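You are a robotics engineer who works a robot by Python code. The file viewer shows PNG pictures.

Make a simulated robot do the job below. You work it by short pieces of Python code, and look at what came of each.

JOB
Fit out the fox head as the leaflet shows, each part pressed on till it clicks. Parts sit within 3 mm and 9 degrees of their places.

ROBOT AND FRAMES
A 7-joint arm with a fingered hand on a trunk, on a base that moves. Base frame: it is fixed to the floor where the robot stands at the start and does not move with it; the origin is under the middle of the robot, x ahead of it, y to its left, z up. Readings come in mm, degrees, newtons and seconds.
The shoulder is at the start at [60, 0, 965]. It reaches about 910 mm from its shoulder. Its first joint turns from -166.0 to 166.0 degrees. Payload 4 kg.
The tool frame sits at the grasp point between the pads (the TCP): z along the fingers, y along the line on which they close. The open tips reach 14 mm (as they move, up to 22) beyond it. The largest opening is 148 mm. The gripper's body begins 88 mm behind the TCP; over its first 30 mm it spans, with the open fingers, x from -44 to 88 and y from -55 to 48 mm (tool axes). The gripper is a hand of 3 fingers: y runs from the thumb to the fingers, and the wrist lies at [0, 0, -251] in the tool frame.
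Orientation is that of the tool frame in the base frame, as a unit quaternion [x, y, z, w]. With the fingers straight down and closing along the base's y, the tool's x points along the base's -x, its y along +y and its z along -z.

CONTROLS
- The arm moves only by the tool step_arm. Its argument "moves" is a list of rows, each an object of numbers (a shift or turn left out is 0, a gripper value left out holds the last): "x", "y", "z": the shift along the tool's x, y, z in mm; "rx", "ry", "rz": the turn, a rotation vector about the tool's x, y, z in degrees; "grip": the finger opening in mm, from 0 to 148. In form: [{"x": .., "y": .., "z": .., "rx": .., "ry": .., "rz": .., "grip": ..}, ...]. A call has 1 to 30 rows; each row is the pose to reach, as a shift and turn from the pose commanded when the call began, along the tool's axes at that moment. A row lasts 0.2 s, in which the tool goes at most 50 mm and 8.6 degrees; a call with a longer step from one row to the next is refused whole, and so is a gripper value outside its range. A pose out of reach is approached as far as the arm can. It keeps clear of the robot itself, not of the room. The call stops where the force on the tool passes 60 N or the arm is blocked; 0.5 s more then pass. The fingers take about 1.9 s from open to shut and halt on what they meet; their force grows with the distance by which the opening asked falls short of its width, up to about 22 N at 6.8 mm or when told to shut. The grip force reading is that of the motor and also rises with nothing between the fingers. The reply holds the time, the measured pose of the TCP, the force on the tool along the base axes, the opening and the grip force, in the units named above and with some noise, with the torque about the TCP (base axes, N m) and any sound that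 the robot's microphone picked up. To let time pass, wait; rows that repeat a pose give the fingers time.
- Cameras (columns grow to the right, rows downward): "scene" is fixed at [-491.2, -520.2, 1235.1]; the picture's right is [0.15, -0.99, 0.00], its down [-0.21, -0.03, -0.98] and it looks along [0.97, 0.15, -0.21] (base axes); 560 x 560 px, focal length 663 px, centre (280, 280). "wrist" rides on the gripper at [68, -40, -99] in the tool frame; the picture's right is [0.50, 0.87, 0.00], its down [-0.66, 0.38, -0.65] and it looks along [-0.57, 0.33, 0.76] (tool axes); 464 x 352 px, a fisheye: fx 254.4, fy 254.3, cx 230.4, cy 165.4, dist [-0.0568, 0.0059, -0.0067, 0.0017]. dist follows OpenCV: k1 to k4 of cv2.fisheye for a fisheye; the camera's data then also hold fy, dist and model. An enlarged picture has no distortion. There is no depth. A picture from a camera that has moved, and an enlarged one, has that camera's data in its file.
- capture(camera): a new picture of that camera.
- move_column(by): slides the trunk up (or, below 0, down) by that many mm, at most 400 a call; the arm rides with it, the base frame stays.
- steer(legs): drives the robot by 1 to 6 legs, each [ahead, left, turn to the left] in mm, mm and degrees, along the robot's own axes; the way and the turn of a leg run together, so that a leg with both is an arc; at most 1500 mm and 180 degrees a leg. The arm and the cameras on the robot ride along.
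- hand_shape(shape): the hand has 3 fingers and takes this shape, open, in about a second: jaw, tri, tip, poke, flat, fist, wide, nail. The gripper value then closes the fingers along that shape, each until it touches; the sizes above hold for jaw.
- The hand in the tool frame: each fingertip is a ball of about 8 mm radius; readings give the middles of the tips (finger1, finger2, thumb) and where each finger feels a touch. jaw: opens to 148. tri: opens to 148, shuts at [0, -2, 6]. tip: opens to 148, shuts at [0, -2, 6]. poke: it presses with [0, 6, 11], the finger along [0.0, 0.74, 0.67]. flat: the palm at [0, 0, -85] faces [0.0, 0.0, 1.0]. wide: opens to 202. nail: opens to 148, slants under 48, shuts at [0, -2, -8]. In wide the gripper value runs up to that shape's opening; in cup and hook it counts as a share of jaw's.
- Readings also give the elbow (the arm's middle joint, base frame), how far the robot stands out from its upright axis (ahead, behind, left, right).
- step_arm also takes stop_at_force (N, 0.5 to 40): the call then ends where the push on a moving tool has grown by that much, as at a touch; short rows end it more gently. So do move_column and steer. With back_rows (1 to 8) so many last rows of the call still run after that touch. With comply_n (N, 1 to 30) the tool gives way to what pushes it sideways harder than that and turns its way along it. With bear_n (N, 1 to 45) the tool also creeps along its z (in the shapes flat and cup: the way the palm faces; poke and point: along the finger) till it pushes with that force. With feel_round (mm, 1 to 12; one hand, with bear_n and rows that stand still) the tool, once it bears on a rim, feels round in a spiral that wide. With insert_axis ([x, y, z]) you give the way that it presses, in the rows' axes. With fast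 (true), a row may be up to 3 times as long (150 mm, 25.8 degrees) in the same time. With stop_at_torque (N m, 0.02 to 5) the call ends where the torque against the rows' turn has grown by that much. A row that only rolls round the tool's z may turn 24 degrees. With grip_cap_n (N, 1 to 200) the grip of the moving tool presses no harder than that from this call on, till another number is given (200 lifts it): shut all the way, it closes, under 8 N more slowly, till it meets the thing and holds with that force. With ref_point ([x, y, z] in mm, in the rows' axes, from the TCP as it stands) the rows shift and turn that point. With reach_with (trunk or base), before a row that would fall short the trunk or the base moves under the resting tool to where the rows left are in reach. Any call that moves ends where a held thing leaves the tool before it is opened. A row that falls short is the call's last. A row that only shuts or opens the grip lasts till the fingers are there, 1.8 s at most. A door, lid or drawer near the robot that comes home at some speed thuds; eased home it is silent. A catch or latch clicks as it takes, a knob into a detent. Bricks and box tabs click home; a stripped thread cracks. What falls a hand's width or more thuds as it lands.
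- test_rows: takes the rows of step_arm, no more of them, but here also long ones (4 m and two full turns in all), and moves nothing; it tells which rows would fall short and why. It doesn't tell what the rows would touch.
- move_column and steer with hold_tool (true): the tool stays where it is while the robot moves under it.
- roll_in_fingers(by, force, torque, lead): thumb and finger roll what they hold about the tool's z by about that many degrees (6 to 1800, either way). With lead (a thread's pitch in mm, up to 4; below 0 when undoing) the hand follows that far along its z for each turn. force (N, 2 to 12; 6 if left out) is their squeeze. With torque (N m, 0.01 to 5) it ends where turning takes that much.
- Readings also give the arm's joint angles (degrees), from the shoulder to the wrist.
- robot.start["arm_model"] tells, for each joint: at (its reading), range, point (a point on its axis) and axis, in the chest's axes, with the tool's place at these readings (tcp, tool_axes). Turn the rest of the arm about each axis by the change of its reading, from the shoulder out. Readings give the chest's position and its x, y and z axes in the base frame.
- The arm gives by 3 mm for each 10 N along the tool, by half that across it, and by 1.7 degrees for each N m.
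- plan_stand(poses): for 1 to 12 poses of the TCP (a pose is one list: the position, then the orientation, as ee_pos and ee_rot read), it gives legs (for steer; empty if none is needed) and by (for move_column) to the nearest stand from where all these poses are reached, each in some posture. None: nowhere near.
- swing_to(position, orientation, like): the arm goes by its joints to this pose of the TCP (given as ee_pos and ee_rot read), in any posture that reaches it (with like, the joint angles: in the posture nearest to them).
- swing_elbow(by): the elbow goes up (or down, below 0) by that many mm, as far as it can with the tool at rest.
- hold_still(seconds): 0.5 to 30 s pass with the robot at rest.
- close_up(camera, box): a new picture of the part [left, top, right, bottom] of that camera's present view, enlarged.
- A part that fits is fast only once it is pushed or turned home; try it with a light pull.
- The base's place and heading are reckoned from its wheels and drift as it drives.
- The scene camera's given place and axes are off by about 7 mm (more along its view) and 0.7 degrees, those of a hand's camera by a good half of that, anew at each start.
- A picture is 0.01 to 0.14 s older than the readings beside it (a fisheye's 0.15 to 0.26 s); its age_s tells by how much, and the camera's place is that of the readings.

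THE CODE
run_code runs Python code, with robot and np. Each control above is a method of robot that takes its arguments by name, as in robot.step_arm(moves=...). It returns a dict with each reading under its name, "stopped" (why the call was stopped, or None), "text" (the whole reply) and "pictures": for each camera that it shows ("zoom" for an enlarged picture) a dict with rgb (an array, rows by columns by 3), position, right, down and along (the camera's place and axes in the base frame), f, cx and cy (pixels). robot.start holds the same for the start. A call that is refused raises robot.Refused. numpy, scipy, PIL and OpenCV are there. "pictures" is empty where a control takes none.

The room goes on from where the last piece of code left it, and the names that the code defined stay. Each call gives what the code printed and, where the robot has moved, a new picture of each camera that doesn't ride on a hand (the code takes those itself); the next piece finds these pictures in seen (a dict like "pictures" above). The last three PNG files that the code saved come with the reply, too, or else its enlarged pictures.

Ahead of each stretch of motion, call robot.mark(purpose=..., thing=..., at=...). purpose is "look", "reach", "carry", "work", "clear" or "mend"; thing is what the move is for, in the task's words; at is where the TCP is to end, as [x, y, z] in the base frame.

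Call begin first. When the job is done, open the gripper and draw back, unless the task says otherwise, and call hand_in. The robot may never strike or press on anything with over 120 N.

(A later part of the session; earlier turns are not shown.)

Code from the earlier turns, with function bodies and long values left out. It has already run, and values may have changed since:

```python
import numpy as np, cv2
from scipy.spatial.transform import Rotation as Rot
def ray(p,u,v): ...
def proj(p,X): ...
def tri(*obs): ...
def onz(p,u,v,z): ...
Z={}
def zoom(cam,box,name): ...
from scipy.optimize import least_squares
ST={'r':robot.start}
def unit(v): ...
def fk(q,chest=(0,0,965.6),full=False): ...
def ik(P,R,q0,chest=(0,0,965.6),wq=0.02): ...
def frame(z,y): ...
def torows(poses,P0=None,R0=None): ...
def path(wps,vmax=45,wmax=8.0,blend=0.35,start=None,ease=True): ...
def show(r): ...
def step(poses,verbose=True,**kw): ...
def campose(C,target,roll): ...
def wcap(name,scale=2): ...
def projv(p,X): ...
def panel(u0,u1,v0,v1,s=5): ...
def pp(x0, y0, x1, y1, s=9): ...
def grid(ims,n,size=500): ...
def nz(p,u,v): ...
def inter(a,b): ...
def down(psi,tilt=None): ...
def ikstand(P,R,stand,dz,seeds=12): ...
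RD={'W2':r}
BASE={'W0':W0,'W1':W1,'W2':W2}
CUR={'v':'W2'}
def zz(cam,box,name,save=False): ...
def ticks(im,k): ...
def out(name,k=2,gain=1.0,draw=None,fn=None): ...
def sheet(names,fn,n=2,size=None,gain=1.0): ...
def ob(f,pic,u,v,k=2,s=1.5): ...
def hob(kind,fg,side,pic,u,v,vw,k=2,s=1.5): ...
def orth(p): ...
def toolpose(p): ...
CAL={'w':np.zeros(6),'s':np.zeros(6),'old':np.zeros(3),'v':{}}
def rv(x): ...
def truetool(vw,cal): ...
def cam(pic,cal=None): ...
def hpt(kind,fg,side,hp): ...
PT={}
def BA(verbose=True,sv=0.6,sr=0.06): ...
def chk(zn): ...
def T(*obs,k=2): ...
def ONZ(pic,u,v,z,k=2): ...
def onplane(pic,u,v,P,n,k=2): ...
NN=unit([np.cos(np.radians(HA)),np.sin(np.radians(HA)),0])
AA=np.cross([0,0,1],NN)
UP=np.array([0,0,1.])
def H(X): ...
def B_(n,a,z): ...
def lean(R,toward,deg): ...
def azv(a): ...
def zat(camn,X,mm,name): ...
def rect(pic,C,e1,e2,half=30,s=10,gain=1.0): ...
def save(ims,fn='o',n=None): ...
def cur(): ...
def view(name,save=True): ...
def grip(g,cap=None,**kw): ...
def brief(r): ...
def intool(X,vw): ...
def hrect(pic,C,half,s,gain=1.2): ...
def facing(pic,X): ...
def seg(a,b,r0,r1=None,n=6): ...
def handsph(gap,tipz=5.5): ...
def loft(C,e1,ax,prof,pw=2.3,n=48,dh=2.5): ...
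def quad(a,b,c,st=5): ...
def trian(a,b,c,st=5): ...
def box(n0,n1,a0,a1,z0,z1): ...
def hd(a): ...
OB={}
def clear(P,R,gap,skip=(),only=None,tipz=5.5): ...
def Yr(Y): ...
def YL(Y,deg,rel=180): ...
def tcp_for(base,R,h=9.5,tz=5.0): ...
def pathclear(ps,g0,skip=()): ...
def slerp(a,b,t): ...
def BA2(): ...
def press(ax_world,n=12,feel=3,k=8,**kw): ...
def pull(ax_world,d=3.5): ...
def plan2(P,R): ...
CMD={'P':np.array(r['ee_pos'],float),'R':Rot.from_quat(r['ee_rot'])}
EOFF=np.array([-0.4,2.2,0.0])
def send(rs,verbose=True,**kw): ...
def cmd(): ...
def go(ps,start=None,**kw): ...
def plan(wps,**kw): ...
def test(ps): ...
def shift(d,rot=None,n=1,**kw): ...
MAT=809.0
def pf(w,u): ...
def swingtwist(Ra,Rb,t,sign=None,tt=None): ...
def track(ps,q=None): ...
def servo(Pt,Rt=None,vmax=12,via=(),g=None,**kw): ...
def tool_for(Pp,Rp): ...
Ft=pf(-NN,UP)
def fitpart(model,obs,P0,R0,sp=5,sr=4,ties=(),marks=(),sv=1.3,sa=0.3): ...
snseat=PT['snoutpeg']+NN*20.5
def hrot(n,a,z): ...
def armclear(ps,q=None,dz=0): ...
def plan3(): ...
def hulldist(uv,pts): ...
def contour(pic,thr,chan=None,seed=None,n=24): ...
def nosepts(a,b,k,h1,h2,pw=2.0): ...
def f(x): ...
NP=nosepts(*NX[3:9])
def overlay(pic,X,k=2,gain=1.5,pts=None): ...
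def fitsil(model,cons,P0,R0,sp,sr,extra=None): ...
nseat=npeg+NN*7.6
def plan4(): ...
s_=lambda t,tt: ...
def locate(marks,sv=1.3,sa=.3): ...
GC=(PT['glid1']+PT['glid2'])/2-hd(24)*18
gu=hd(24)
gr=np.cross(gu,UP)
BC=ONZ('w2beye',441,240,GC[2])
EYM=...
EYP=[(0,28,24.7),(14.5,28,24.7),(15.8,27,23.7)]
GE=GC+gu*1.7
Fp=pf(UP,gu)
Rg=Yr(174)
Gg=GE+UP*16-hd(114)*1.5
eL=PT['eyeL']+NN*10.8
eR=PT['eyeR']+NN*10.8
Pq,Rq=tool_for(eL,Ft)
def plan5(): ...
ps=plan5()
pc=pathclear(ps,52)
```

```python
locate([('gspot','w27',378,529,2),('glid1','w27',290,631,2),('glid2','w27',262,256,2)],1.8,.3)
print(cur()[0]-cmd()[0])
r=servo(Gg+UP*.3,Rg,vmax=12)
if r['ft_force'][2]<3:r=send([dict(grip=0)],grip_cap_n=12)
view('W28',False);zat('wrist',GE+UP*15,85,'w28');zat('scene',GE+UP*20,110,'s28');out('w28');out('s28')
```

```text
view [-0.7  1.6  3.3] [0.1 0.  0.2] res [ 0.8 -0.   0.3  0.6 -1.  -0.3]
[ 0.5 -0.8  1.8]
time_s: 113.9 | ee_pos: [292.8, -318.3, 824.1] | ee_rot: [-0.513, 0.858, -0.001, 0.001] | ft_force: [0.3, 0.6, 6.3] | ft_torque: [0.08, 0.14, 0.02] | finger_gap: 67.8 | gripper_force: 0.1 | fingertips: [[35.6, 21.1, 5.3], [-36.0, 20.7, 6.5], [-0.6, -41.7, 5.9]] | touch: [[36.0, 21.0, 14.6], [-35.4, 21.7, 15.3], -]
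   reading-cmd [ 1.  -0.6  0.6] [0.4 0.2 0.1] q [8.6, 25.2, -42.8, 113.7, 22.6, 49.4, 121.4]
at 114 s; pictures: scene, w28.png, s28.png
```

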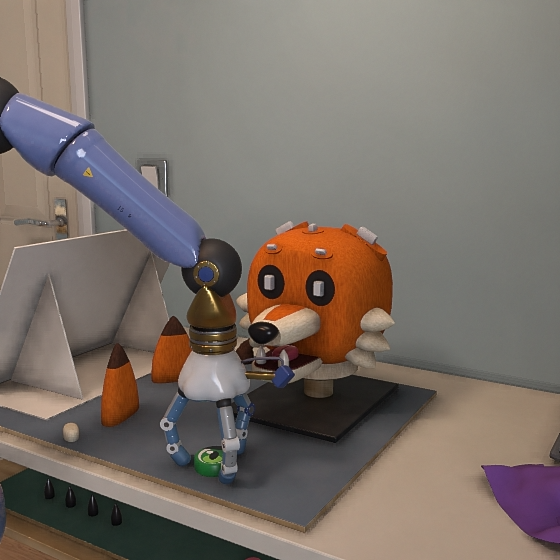

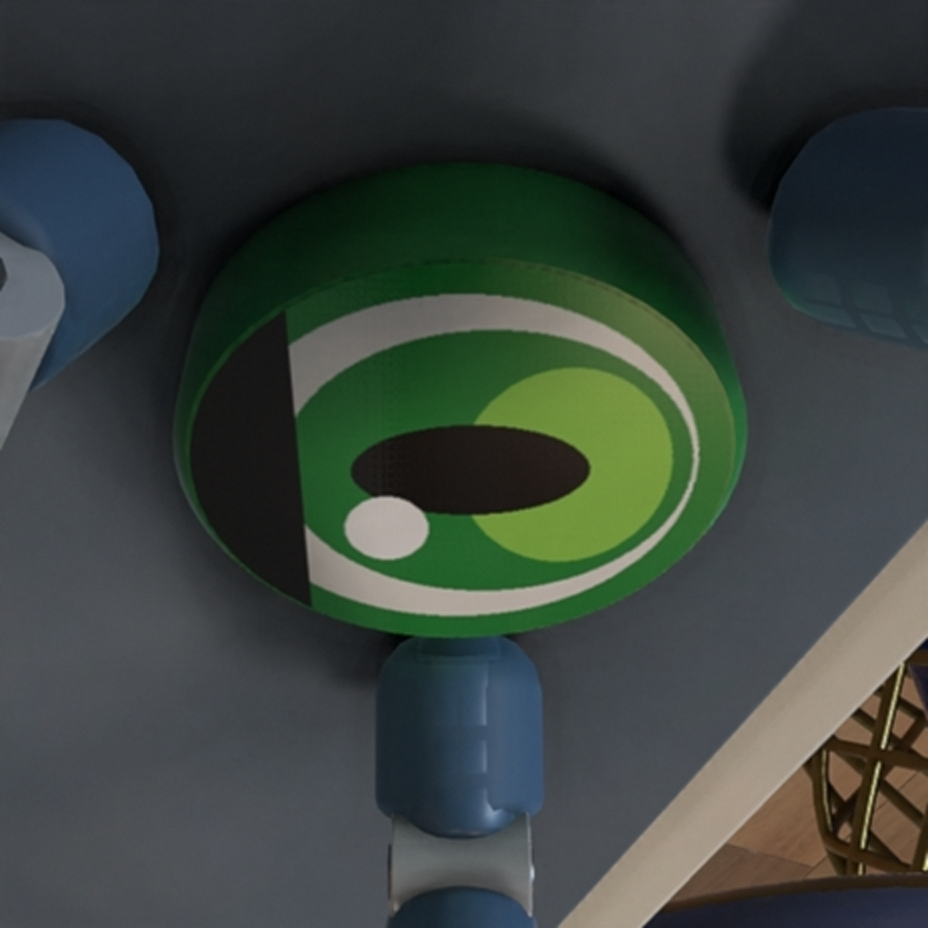

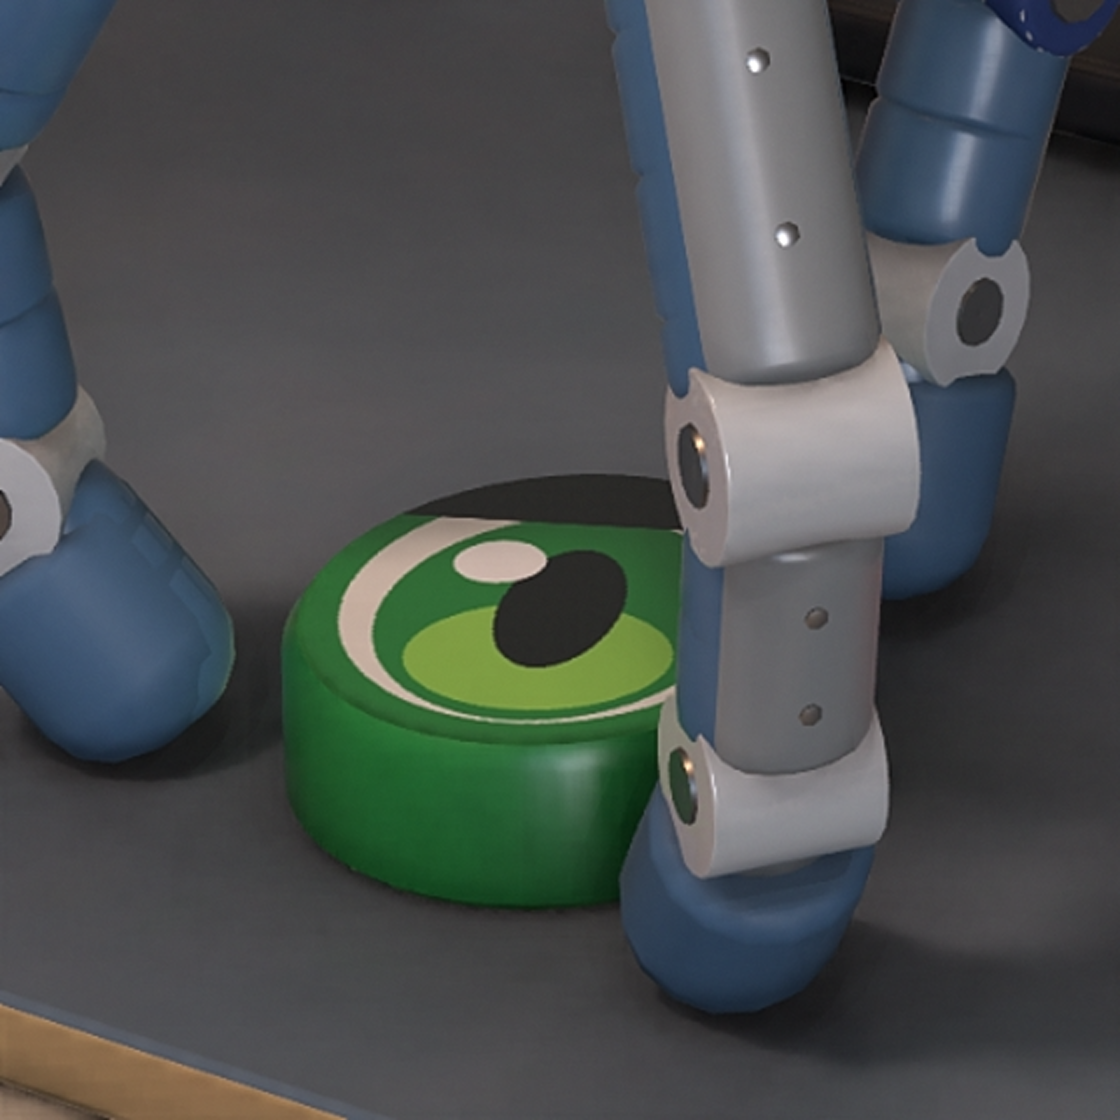

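```python
def eye_in_tool(pic,lidL,lidR,spot,tz,k=2):
    P,R=cur();n=R.apply([0,0,1]);o=P+n*tz
    X=np.array([R.inv().apply(onplane(pic,*uv,o,n,k)-P) for uv in(lidL,lidR,spot)])
    yv=unit(X[0]-X[1]);w=np.array([0,0,-1.]);u=np.cross(yv,w);c=((X[0]+X[1])/2-16*u)*.6+(X[2]-7.5*u-7.8*yv)*.4
    print('lid width',np.linalg.norm(X[0]-X[1]).round(2),'centre',c,'up az',np.degrees(np.arctan2(u[1],u[0])).round(1))
    return c+[0,0,15.8],pf(w,u)
c,Rr=eye_in_tool('w28',(312,606),(286,312),(386,527),-0.8)
want=np.array([np.cos(np.radians(150)),np.sin(np.radians(150))])*1.5
d=c[:2]-want;print(d)
r=send([dict(x=d[0],y=d[1],z=-2.4),dict(x=d[0],y=d[1],z=-2.4,grip=0)],grip_cap_n=12)
view('W29',False);zat('wrist',GE+UP*15,85,'w29');out('w29')
```

```text
lid width 37.77 centre [-0.7  0.9 -0.8] up az -119.8
[0.6 0.1]
time_s: 115.4 | ee_pos: [294.1, -317.3, 825.0] | ee_rot: [-0.513, 0.858, -0.002, 0.0] | ft_force: [0.7, 0.7, -0.2] | ft_torque: [0.0, 0.01, 0.02] | finger_gap: 49.7 | gripper_force: 11.9 | fingertips: [[27.7, 16.7, 5.0], [-28.8, 17.2, 6.2], [-0.8, -30.4, 6.9]] | touch: [[23.1, 14.0, 5.9], [-23.9, 14.4, 5.7], [-0.8, -26.0, 5.8]]
   reading-cmd [ 2.7  0.9 -0.9] [0.2 0.3 0.1] q [8.5, 25.0, -42.9, 113.7, 22.5, 49.4, 121.5]
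at 115 s; pictures: scene, w29.png
```

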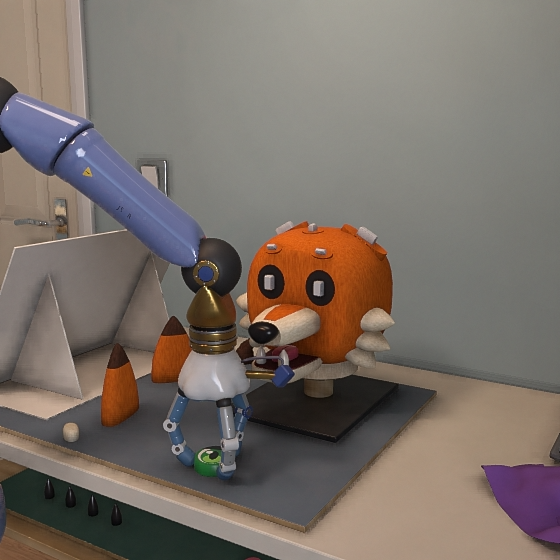

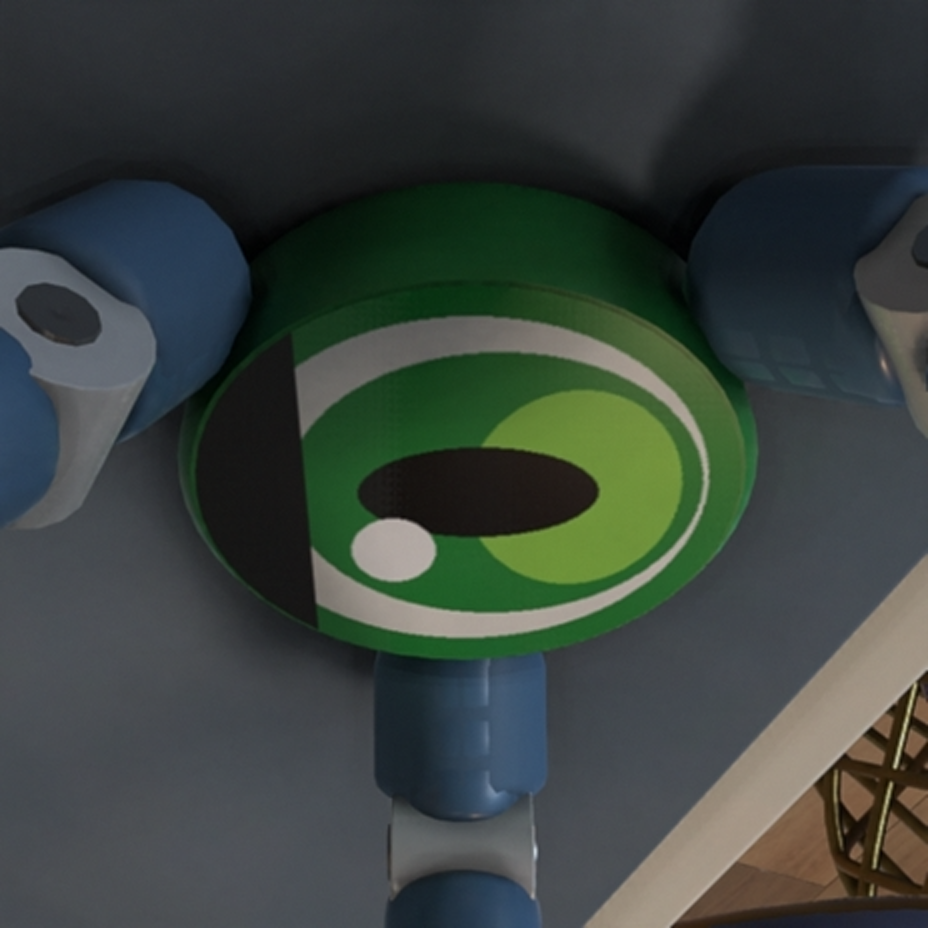

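```python
HOLD=eye_in_tool('w29',(319,629),(292,334),(393,549),0.3)
del OB['geye']
Pq,Rq=tool_for(eL,Ft);Ph=Pq-NN*17
def plan6():
    P,R=cmd()
    return plan([(P+UP*70,swingtwist(R,Rq,.04),None),(B_(415,-215,985),swingtwist(R,Rq,.5),None),(Ph-NN*70+UP*12,swingtwist(R,Rq,.92),None),(Ph-NN*25+UP*2,Rq,None),(Ph,Rq,None)],vmax=36,wmax=8.3,blend=.45)
ps=plan6();pc=pathclear(ps[2:],49);print(pc,armclear(ps));test(ps)
if min(v[0] for k,v in pc.items() if k!='table')>5:
    robot.mark(purpose='carry',thing='green eye',at=Pq.round().tolist())
    r=go(ps)
    view('W30');zat('scene',eL-NN*25,130,'s30');zat('wrist',eL-NN*25,100,'w30');out('w30',gain=1.2);out('s30')
```

```text
lid width 38.5 centre [-2.2  2.   0.3] up az -120.0
{'nosem': (21.8, 'body'), 'snoutm': (19.4, 'f1'), 'eyepegs': (18.6, 'f1'), 'face': (19.2, 'f2')} ({}, array([ 31.,  29., -34., 119., 121.,  84.,  69.]), np.float64(0.0), array([ 251.1,   -9.7, 1246.8]))
15 every row is in reach
time_s: 118.8 | ee_pos: [425.0, -430.7, 1017.3] | ee_rot: [-0.231, 0.67, -0.465, 0.53] | ft_force: [0.0, 0.1, -0.8] | ft_torque: [0.05, -0.02, -0.01] | finger_gap: 48.7 | gripper_force: 11.8 | fingertips: [[27.7, 16.7, 5.0], [-28.8, 17.2, 6.2], [-0.1, -29.8, 5.8]] | touch: [[22.6, 13.5, 4.7], [-24.5, 15.4, 6.0], [-1.1, -25.0, 5.9]]
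   reading-cmd [ 2.1 -0.6 -1.8] [-0.2  0.4 -0. ] q [31.3, 28.3, -32.3, 118.4, 121.2, 83.4, 68.8]
at 119 s; pictures: scene, W30.png, w30.png, s30.png
```

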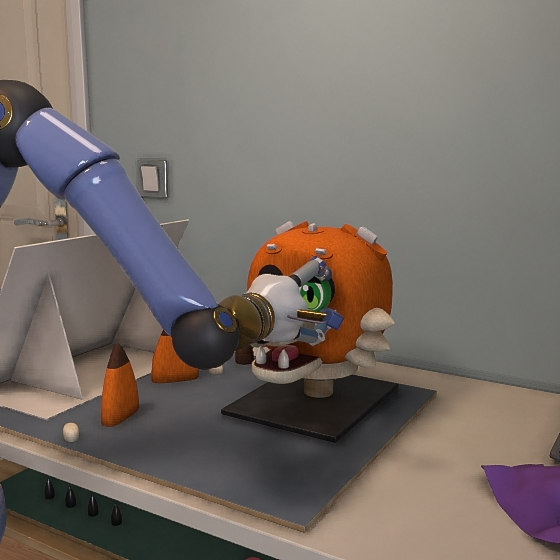

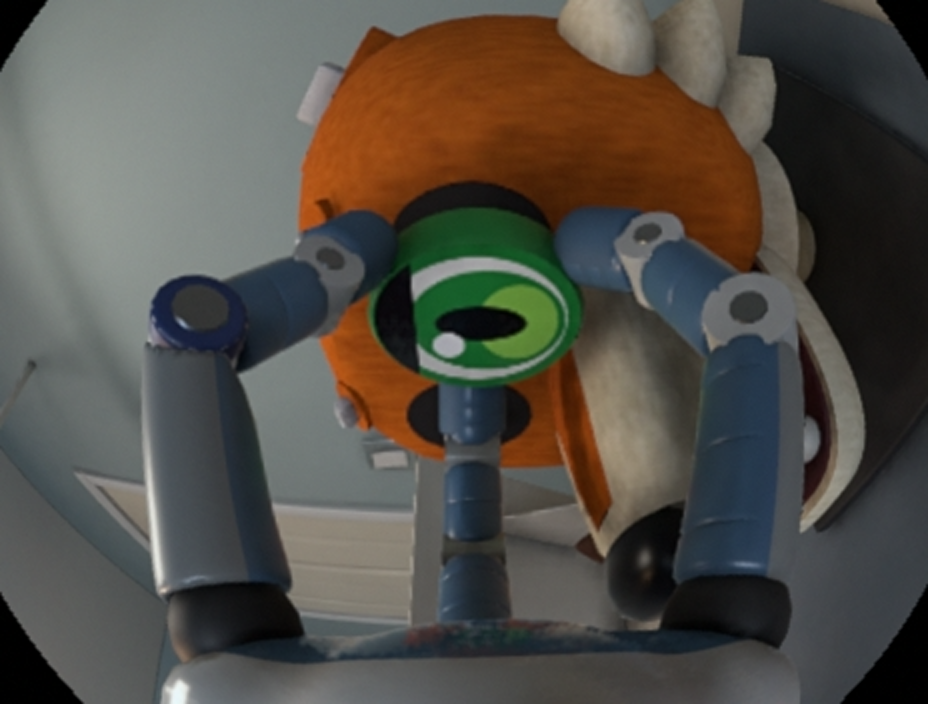

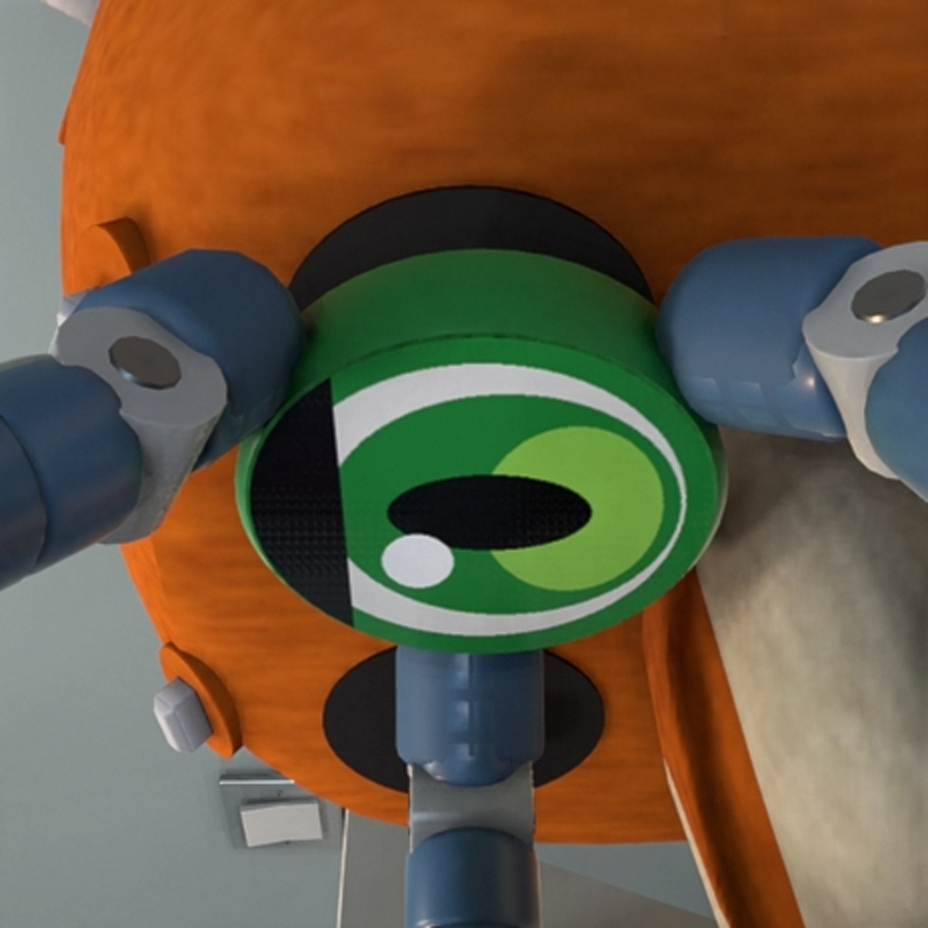

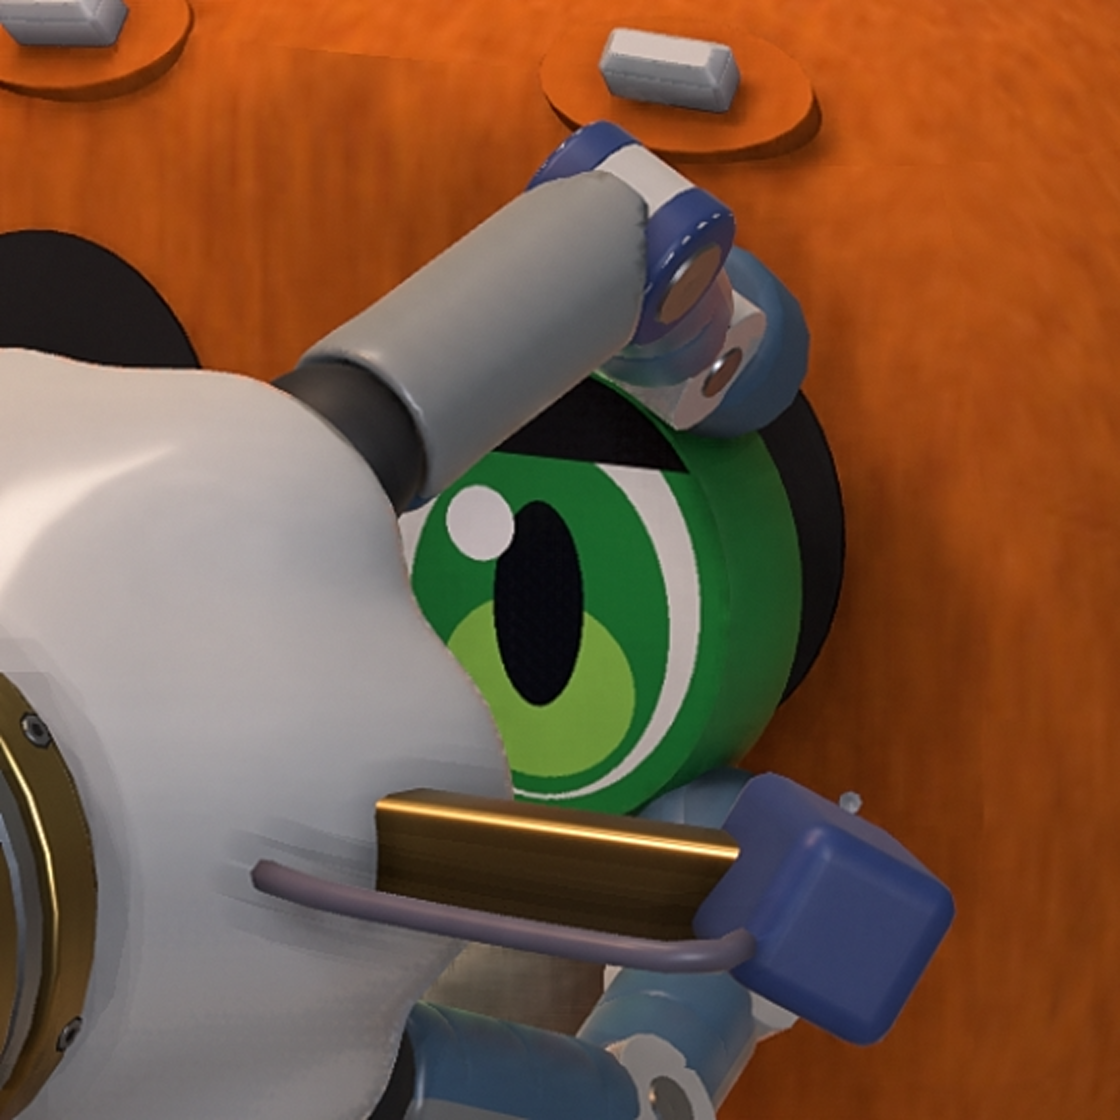

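```python
zz('wrist',[135,5,205,75],'w30ear');zz('wrist',[265,225,325,285],'w30p');zz('wrist',[148,175,208,235],'w30b')
sheet(['w30ear','w30p','w30b'],'sh',3,gain=1.3)
PT['mpatchF']=onplane('sSnout',530,480,snseat-NN*73.5,NN);PT['mpatchN']=onplane('sSnout',383,459,snseat-NN*73.5,NN);print(H(PT['mpatchF']),H(PT['mpatchN']))
print(proj(cam('w30p'),PT['mpatchF']),proj(cam('w30b'),PT['browR']))
```

```text
[ 512.2 -200.6  980.9] [ 512.2 -181.2  980.6]
[288.9 253.9] [159.3 297.3]
at 119 s; pictures: sh.png
```

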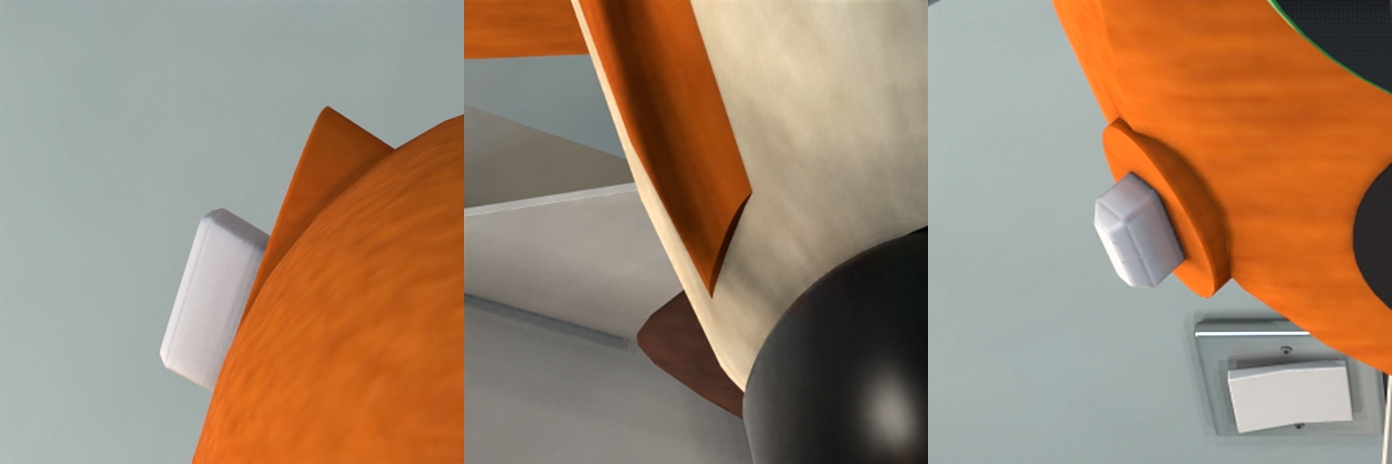

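```python
print('browL scene',proj(cam('s30'),PT['browL'])*2,'seen 668,44')
print(Z['w30']['position']-BASE['W30']['position'],Z['w30p']['position']-BASE['W30']['position'],Z['w30p']['f'])
P,R=cur();print(H(P),H(cmd()[0]),H(np.array(r['ee_pos'])+EOFF))
eye_in_tool('w30',(353,626),(330,378),(418,560),0.3)
P0=P+R.apply(HOLD[0])
for k,uv in [('spot',(480,523)),('lidR',(690,473)),('pupil',(538,603))]:print(k,proj(cam('s30'),P0+(R*HOLD[1]).apply(EYM[k]))*2,uv)
Pp,Rp_=fitpart(EYM,[('lidL','w30',353,626,2),('lidR','w30',330,378,2),('spot','w30',418,560,2),('pupil','w30',490,512,2),('spot','s30',480,523,2),('lidR','s30',690,473,2),('pupil','s30',538,603,2)],P0,R*HOLD[1],5,2,
  marks=[('mpatchF','w30p',287,192,1),('mpatchN','w30p',248,296,1),('browR','w30b',182,248,1)],sv=3,sa=.8)
print(H(Pp-eL),H(np.degrees((Rp_*Ft.inv()).as_rotvec())),intool(Pp,'W30'))
```

```text
browL scene [662.4  43.8] seen 668,44
[0. 0. 0.] [0. 0. 0.] 1499.9
[ 554.3 -237.2 1017.1] [ 552.8 -236.6 1019.1] [ 555.  -236.3 1017.3]
lid width 38.21 centre [-2.5  2.7  0.3] up az -120.1
spot [485.6 519.7] (480, 523)
lidR [695.9 472.6] (690, 473)
pupil [544.6 601.4] (538, 603)
d(n,a,z) [-8.7 -4.   1.9] rot [-0.4 -0.4 -0.6] view [-5.6, 0.68, 2.44, -0.38, 0.39, 1.44] 
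res [-0.4 -0.3 -0.5 -0.8 -0.2  0.2  0.9 -0.5 -0.8 -0.4 -0.6  0.1  0.   0.5
  0.8  1.8 -1.  -1.6  0.3  0.6] 
sd [1.2 0.4 0.4 0.5 1.1 0.9]
[-24.2  -4.6  -0.1] [-0.5 -0.1 -0.6] [ 0.5  1.  12.8]
at 119 s; pictures: none, as the robot has not moved
```

```python
def ell(C,a,b,e1=UP,e2=AA,n=60):
    t=np.linspace(0,2*np.pi,n);return C+a*np.cos(t)[:,None]*e1+b*np.sin(t)[:,None]*e2
def draw(pic,curves,k=1,gain=1.2,cal=None):
    im=cv2.resize(np.clip(Z[pic]['rgb']*gain,0,255).astype('u1'),None,fx=k,fy=k,interpolation=cv2.INTER_CUBIC)
    for X in curves:
        u,v=projv(cam(pic,cal),np.atleast_2d(X));uv=np.c_[u,v]*k-.5
        if len(uv)==1:cv2.circle(im,tuple((uv[0]*16).astype(int).tolist()),48,(0,255,255),1,cv2.LINE_AA,4)
        else:cv2.polylines(im,[(uv*16).astype('i4')],False,(0,255,255),1,cv2.LINE_AA,4)
    return im
cur30=CAL['v']['W30'].copy();c0=dict(CAL);c0['v']={}
cv_=[ell(eL,26,22.5),ell(eR,26,22.5),PT['browR'],PT['browL'],PT['mpatchF'],PT['mpatchN'],PT['jawR']]
save([draw('sface',cv_),draw('w4face',cv_),draw('w21e',cv_),draw('w30',cv_,cal=c0),draw('w30',cv_),draw('s30',cv_)],n=3)
```

```text
at 119 s; pictures: o.png
```

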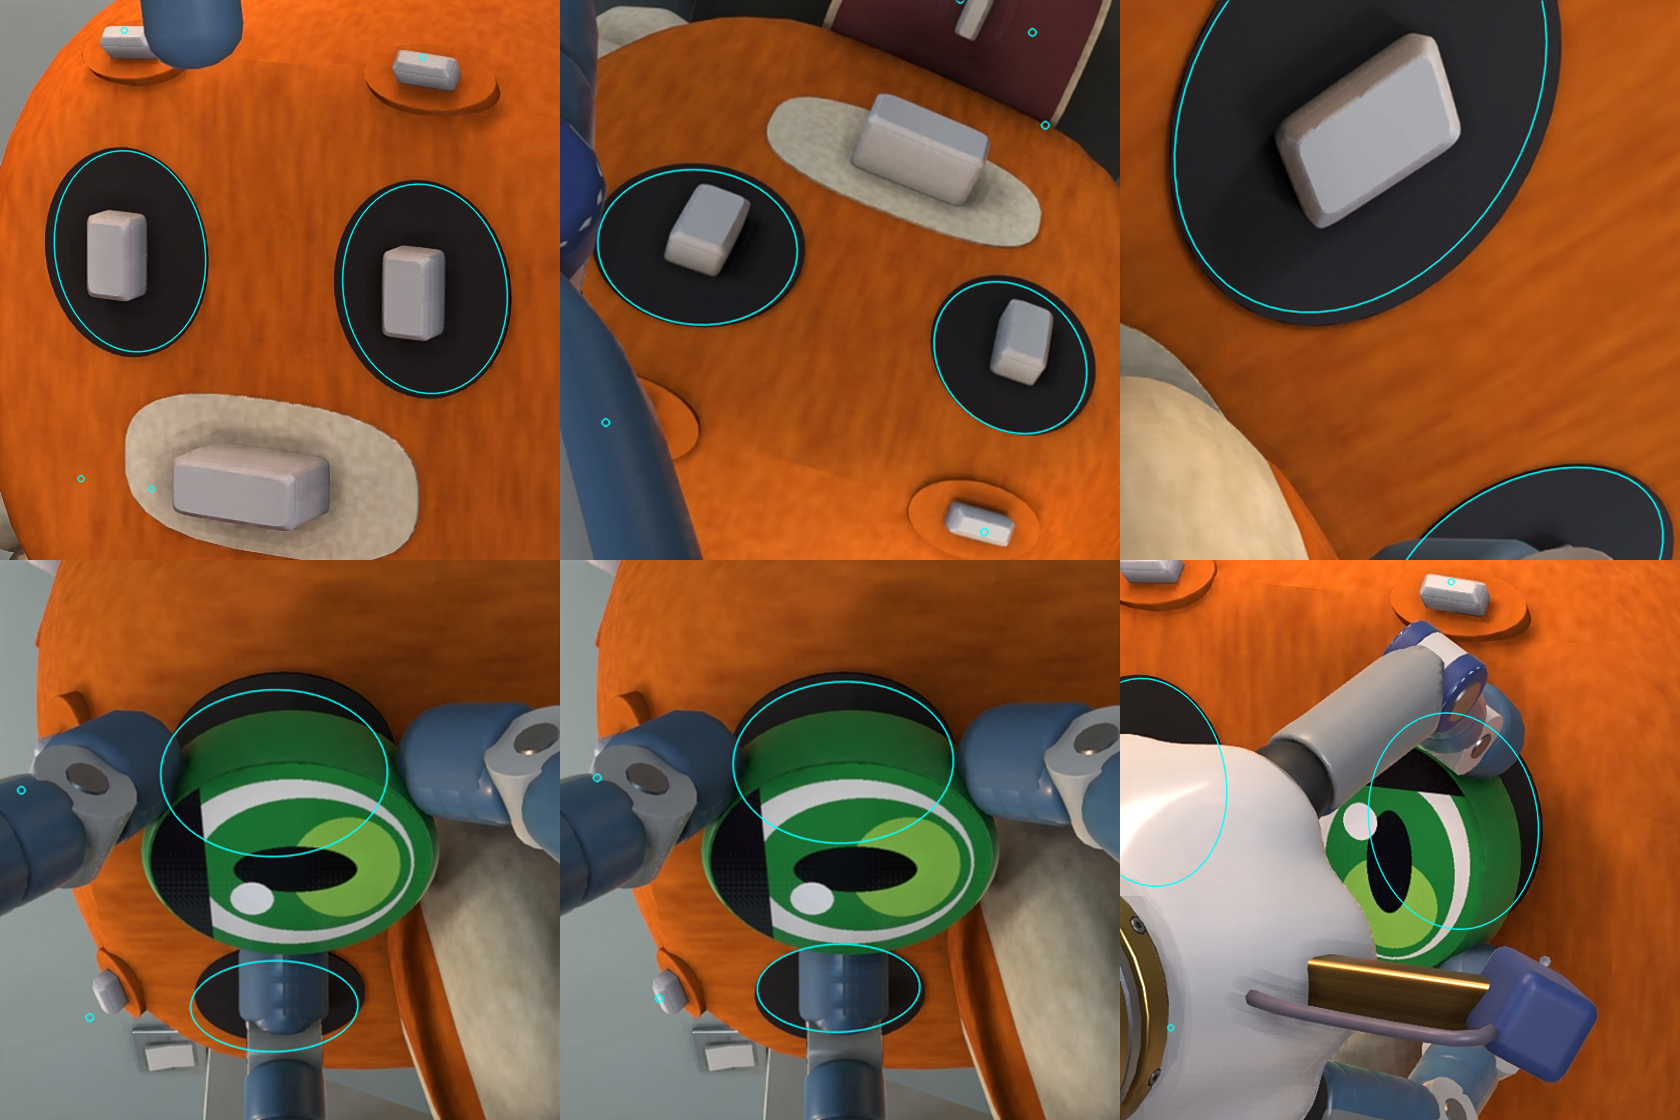

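```python
eL=PT['eyeL']+NN*10.0;eR=PT['eyeR']+NN*10.0
def fithand(model,obs,marks,outl=(),sv=2.5,sa=.6,sh=.7,sr=1.):
    vw=CUR['v']
    def st(x):
        cal=dict(CAL);cal['v']=dict(CAL['v']);cal['v'][vw]=x[:6];P,Rt=truetool(vw,cal)
        return cal,P+Rt@(HOLD[0]+x[6:9]),Rot.from_matrix(Rt)*Rot.from_rotvec(np.radians(x[9:12]))*HOLD[1]
    def f(x):
        cal,Pp,Rp=st(x);cc={};res=[]
        def C_(n):
            if n not in cc:cc[n]=cam(n,cal)
            return cc[n]
        def sg(c,X,mm):return max(1.0,mm*c['f']/((X-c['position'])@c['along']))
        for k,pic,u,v,kk in obs:
            X=Pp+Rp.apply(model[k]);c=C_(pic);res.extend((proj(c,X)-[(u+.5)/kk,(v+.5)/kk])/sg(c,X,.25))
        for k,pic,u,v,kk in marks:
            X=PT[k] if isinstance(k,str) else k;c=C_(pic);res.extend((proj(c,X)-[(u+.5)/kk,(v+.5)/kk])/sg(c,X,.5))
        for X,pic,pts,kk,held in outl:
            X=Pp+Rp.apply(X) if held else X;c=C_(pic);u,v=projv(c,X);res.extend(hulldist(np.c_[u,v],(np.array(pts)+.5)/kk)/sg(c,X.mean(0),.5))
        return np.r_[res,x[:3]/sv,x[3:6]/sa,x[6:9]/sh,x[9:12]/sr]
    s=least_squares(f,np.zeros(12)+1e-3);cal,Pp,Rp=st(s.x);CAL['v'][vw]=s.x[:6].copy()
    print('view',H(s.x[:3]),H(s.x[3:6]),'hold',s.x[6:],'\nres',s.fun[:-12],'\nsd',np.sqrt(np.diag(np.linalg.inv(s.jac.T@s.jac)))[:3])
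    return Pp,Rp
CAL['v'].pop('W30');HOLD=eye_in_tool('w30',(353,626),(330,378),(418,560),0.3)
Pp,Rp_=fithand(EYM,[('lidL','w30',353,626,2),('lidR','w30',330,378,2),('spot','w30',418,560,2),('spot','s30',480,523,2),('lidR','s30',690,473,2),('pupil','s30',538,603,2)],
  [('mpatchF','w30p',287,192,1),('mpatchN','w30p',248,296,1),('browR','w30b',182,248,1)],
  [(ell(eL,26.8,23.5),'w30',[(470,185),(380,205),(560,205),(305,265),(640,275)],2,False),(ell(eR,26.8,23.5),'w30',[(323,718),(605,718),(370,657),(570,660),(370,778),(565,775)],2,False)])
print(H(Pp-eL),H(np.degrees((Rp_*Ft.inv()).as_rotvec())))
```

```text
lid width 38.21 centre [-2.5  2.7  0.3] up az -120.1
view [-4.6 -0.8  1.6] [ 0.2 -0.1  1.2] hold [ 1.3 -1.  -1.1  1.  -0.7 -0.3] 
res [ 0.5 -0.5 -0.3 -2.6  0.  -1.1 -2.5 -0.4 -1.1  0.1 -1.1  0.2  0.3  1.6
  0.2  0.9  0.8  1.7  3.   1.9  2.  -0.3  0.5  0.4  0.5  0.8  1.   1.8
  2.9] 
sd [0.5 0.2 0.2]
[-20.4  -2.1  -0.6] [-0.3 -1.   1.3]
at 119 s; pictures: none, as the robot has not moved
```

```python
robot.mark(purpose='work',thing='green eye',at=(cmd()[0]+NN*21+AA*2.5).round().tolist())
r=shift(NN*6+AA*2.5+UP*.6,n=2,verbose=False)
e0=np.array(r['ee_pos'])
r=press(NN,12,4)
print(H(np.array(r['ee_pos'])-e0),H(np.array(r['ee_pos'])+EOFF))
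view('W31',False);zat('scene',eL-NN*15,130,'s31');zat('wrist',eL-NN*10,100,'w31');save([Z['w31']['rgb'],Z['s31']['rgb']])
```

```text
time_s: 123.7 | ee_pos: [440.7, -436.1, 1021.7] | ee_rot: [-0.23, 0.669, -0.466, 0.531] | ft_force: [-5.9, 2.3, 1.3] | mean force: [-4.33, 0.8, 0.11] | ft_torque: [-0.02, -0.05, 0.05] | finger_gap: 49.7 | gripper_force: 12.0 | fingertips: [[26.2, 16.9, 5.5], [-28.7, 17.7, 5.3], [0.5, -30.6, 5.3]] | touch: [[23.1, 15.4, 5.4], [-23.3, 16.0, 5.4], [-0.7, -24.6, 5.2]] | the tool went since the first touch: [8.5, -5.0, 2.7] | heard: snap | stopped in row 8: it sank and bears again, or is held from two sides; the commanded pose is now the measured one
   reading-cmd [0. 0. 0.] [0. 0. 0.] q [30.5, 28.8, -31.2, 116.5, 122.5, 81.4, 69.5]
[11.1 -1.1  3.3] [ 571.6 -235.4 1021.7]
at 124 s; pictures: scene, o.png
```

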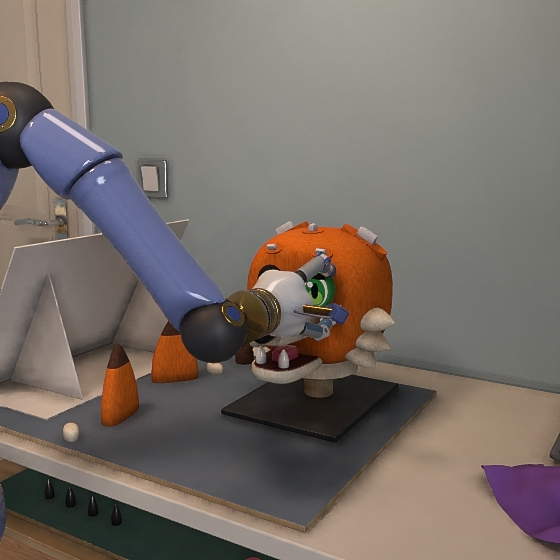

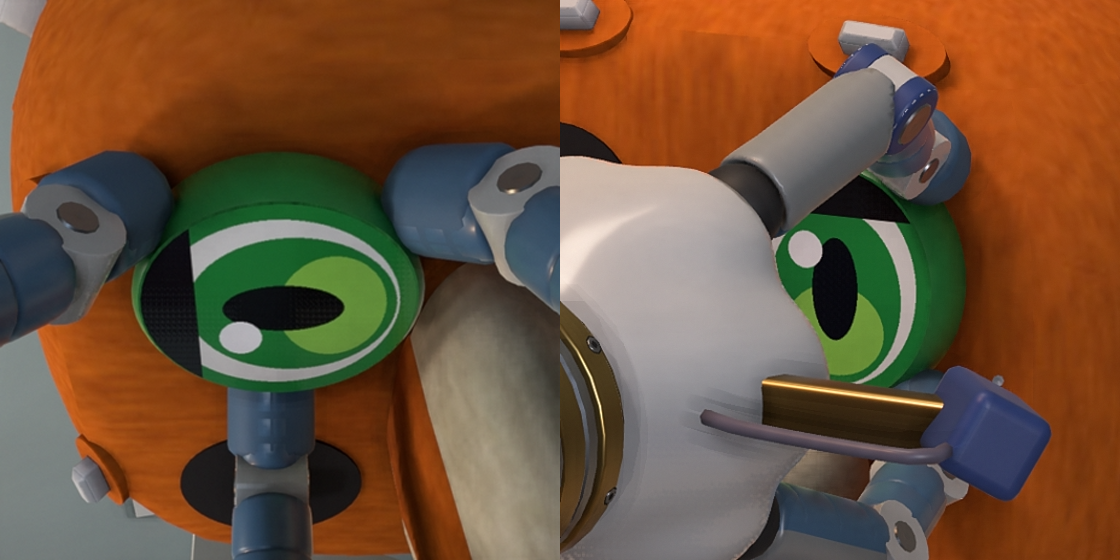

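```python
r=pull(-NN,4.5)
OB['geyem']=loft(eL,UP,-NN,EYP,2)
bu=hd(-69.3);BE=BC+bu*1.5;BE[2]=MAT
Rb=Yr(-99.3);Gb=BE+UP*16.5-hd(-159.3)*1.5
P,R=cmd();A0=P-NN*45+UP*12
S1=A0+UP*130
def plan7(start):
    R=start[1];s=lambda t,tt:swingtwist(R,Rb,t,None,tt)
    return path([(B_(500,-110,1175),s(.4,.3),68),(B_(520,40,1165),s(.8,.6),68),(B_(580,220,1140),s(1,.85),68),(B_(645,345,1050),s(1,1),68),(Gb+UP*110,Rb,68),(Gb+UP*28,Rb,68)],start=start,vmax=46,wmax=8.3,blend=.45)
ps=plan7((S1,R));print(len(ps),armclear(ps,dz=130))
_c=cur;cur=lambda:(S1,R);print(pathclear(ps,68));cur=_c
sv_=ST['r'];ST['r']=dict(sv_);ST['r']['chest position']=list(np.array(sv_['chest position'])+UP*130)
for x in track(ps)[::3]+track(ps)[-1:]:print(x)
ST['r']=sv_
```

```text
time_s: 124.5 | ee_pos: [438.7, -435.4, 1020.8] | ee_rot: [-0.23, 0.669, -0.466, 0.531] | ft_force: [1.9, -2.0, 0.8] | mean force: [1.1, -1.43, 1.02] | ft_torque: [0.0, -0.03, -0.02] | finger_gap: 49.7 | gripper_force: 12.1 | fingertips: [[26.2, 16.9, 5.5], [-28.7, 17.7, 5.3], [0.5, -30.6, 5.3]] | touch: [[23.0, 15.8, 5.2], [-24.1, 16.3, 4.7], [-1.5, -25.4, 5.1]]
   reading-cmd [ 2.2 -1.  -0.9] [0. 0. 0.] q [30.6, 28.6, -31.2, 116.8, 122.4, 81.5, 69.3]
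25 ({}, array([-20.,  65.,  15.,  50., -15.,  66., 131.]), np.float64(0.0), array([ 401.8,  219.2, 1204. ]))
{'leaflet': (24.3, 'f1')}
([32.0, 21.0, -35.0, 122.0, 113.0, 81.0, 68.0], np.float64(0.0))
([22.0, 2.0, -35.0, 126.0, 89.0, 55.0, 70.0], np.float64(0.0))
([20.0, -9.0, -21.0, 123.0, 52.0, 39.0, 95.0], np.float64(0.0))
([19.0, -8.0, -5.0, 114.0, 19.0, 48.0, 121.0], np.float64(0.0))
([10.0, 1.0, 6.0, 100.0, 2.0, 64.0, 132.0], np.float64(0.0))
([-2.0, 20.0, 14.0, 79.0, -5.0, 79.0, 134.0], np.float64(0.0))
([-14.0, 39.0, 16.0, 60.0, -10.0, 82.0, 131.0], np.float64(0.0))
([-19.0, 56.0, 16.0, 49.0, -13.0, 77.0, 130.0], np.float64(0.0))
([-20.0, 65.0, 15.0, 50.0, -15.0, 66.0, 131.0], np.float64(0.0))
([-20.0, 65.0, 15.0, 50.0, -15.0, 66.0, 131.0], np.float64(0.0))
at 125 s; pictures: scene
```

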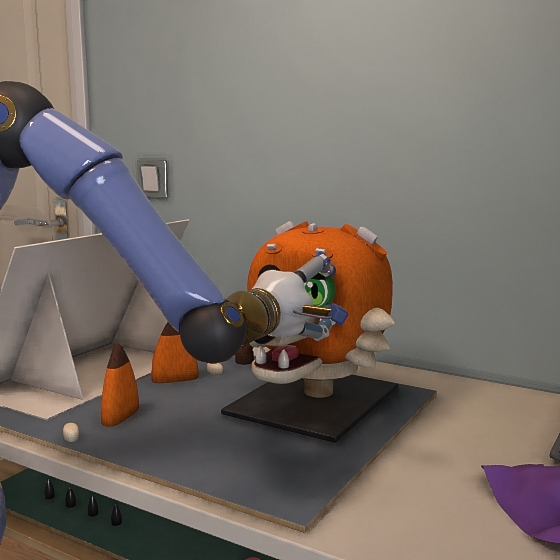

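```python
robot.mark(purpose='clear',thing='green eye',at=A0.round().tolist())
r=send([dict(grip=68)],False)
r=go(plan([(A0,R,68)],vmax=25),verbose=False)
robot.mark(purpose='reach',thing='blue eye',at=Gb.round().tolist())
c0_=r['chest position'][2]
r=robot.move_column(by=130);ST['r']=r;CMD['P']=CMD['P']+UP*130;brief(r);print(r['chest position'],np.array(r['ee_pos'])-CMD['P'])
view('W32');zat('scene',eL,110,'sGreen');out('sGreen',1)
```

```text
time_s: 129.0 | ee_pos: [394.1, -417.5, 1160.9] | ee_rot: [-0.231, 0.67, -0.466, 0.53] | ft_force: [-0.5, 0.3, 0.7] | ft_torque: [0.01, 0.0, -0.03] | finger_gap: 67.7 | gripper_force: 0.1 | fingertips: [[35.8, 20.7, 5.8], [-35.8, 21.2, 6.1], [-0.3, -42.0, 6.0]]
[78.1, 82.4, 1094.8] [-0.8 -0.1 -2.8]
at 129 s; pictures: scene, W32.png, sGreen.png
```

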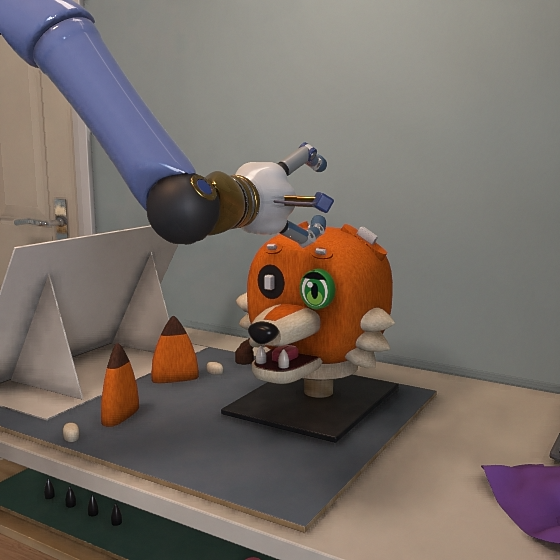

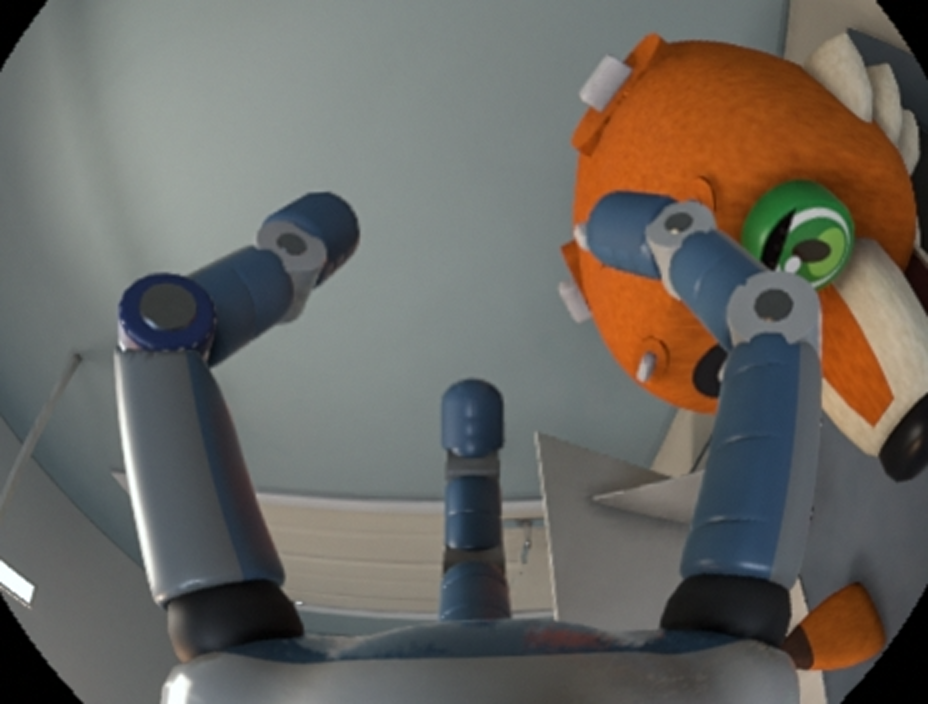

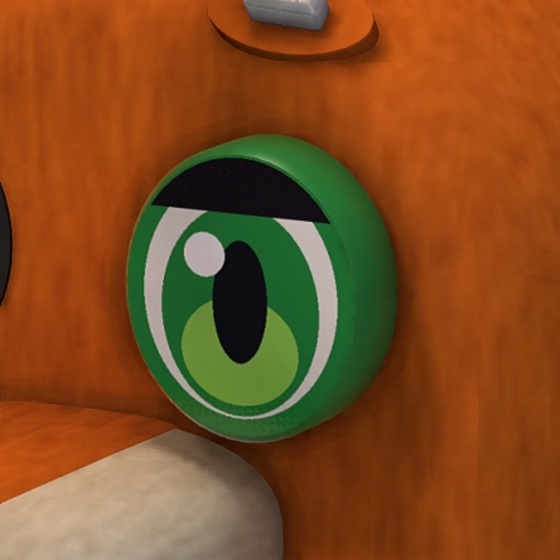

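```python
zz('wrist',[275,10,345,80],'w32eL');zz('wrist',[262,108,322,168],'w32eR');zz('wrist',[295,152,355,212],'w32b');zz('wrist',[365,85,435,155],'w32g');zz('wrist',[400,160,460,220],'w32p')
print([ (k,RD[k]['chest position'],RD[k]['robot x, y, heading']) for k in['W3','W13','W21','W23','W25','W30','W32']])
ps=plan7(cmd());test(ps)
r=go(ps)
view('W33');zat('wrist',BE+UP*15,85,'w33');out('w33',gain=1.3);print(H(np.array(r['elbow'])))
```

```text
[('W3', [78.1, 80.7, 965.1], [79.1, 78.2, -23.2]), ('W13', [78.2, 80.6, 965.1], [79.1, 78.2, -23.3]), ('W21', [78.1, 80.8, 965.5], [79.1, 78.2, -23.3]), ('W23', [78.0, 81.6, 965.2], [79.1, 78.2, -23.2]), ('W25', [78.8, 80.7, 965.2], [79.1, 78.2, -23.3]), ('W30', [79.0, 80.7, 965.6], [79.1, 78.2, -23.3]), ('W32', [78.1, 82.4, 1094.8], [79.1, 78.2, -23.3])]
25 every row is in reach
time_s: 134.6 | ee_pos: [758.7, 90.6, 851.0] | ee_rot: [0.962, -0.272, -0.001, 0.001] | ft_force: [0.0, 0.3, 0.3] | ft_torque: [0.02, 0.0, -0.03] | finger_gap: 67.8 | gripper_force: 0.0 | fingertips: [[35.8, 20.7, 5.8], [-35.8, 21.2, 6.1], [-0.3, -42.0, 6.0]]
   reading-cmd [-3.7  1.3 -2.5] [-0.1  0.1 -0.1] q [-20.9, 64.9, 12.8, 50.9, -12.8, 65.4, 130.1]
[ 398.9  222.7 1205.1]
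at 135 s; pictures: scene, W33.png, w33.png
```

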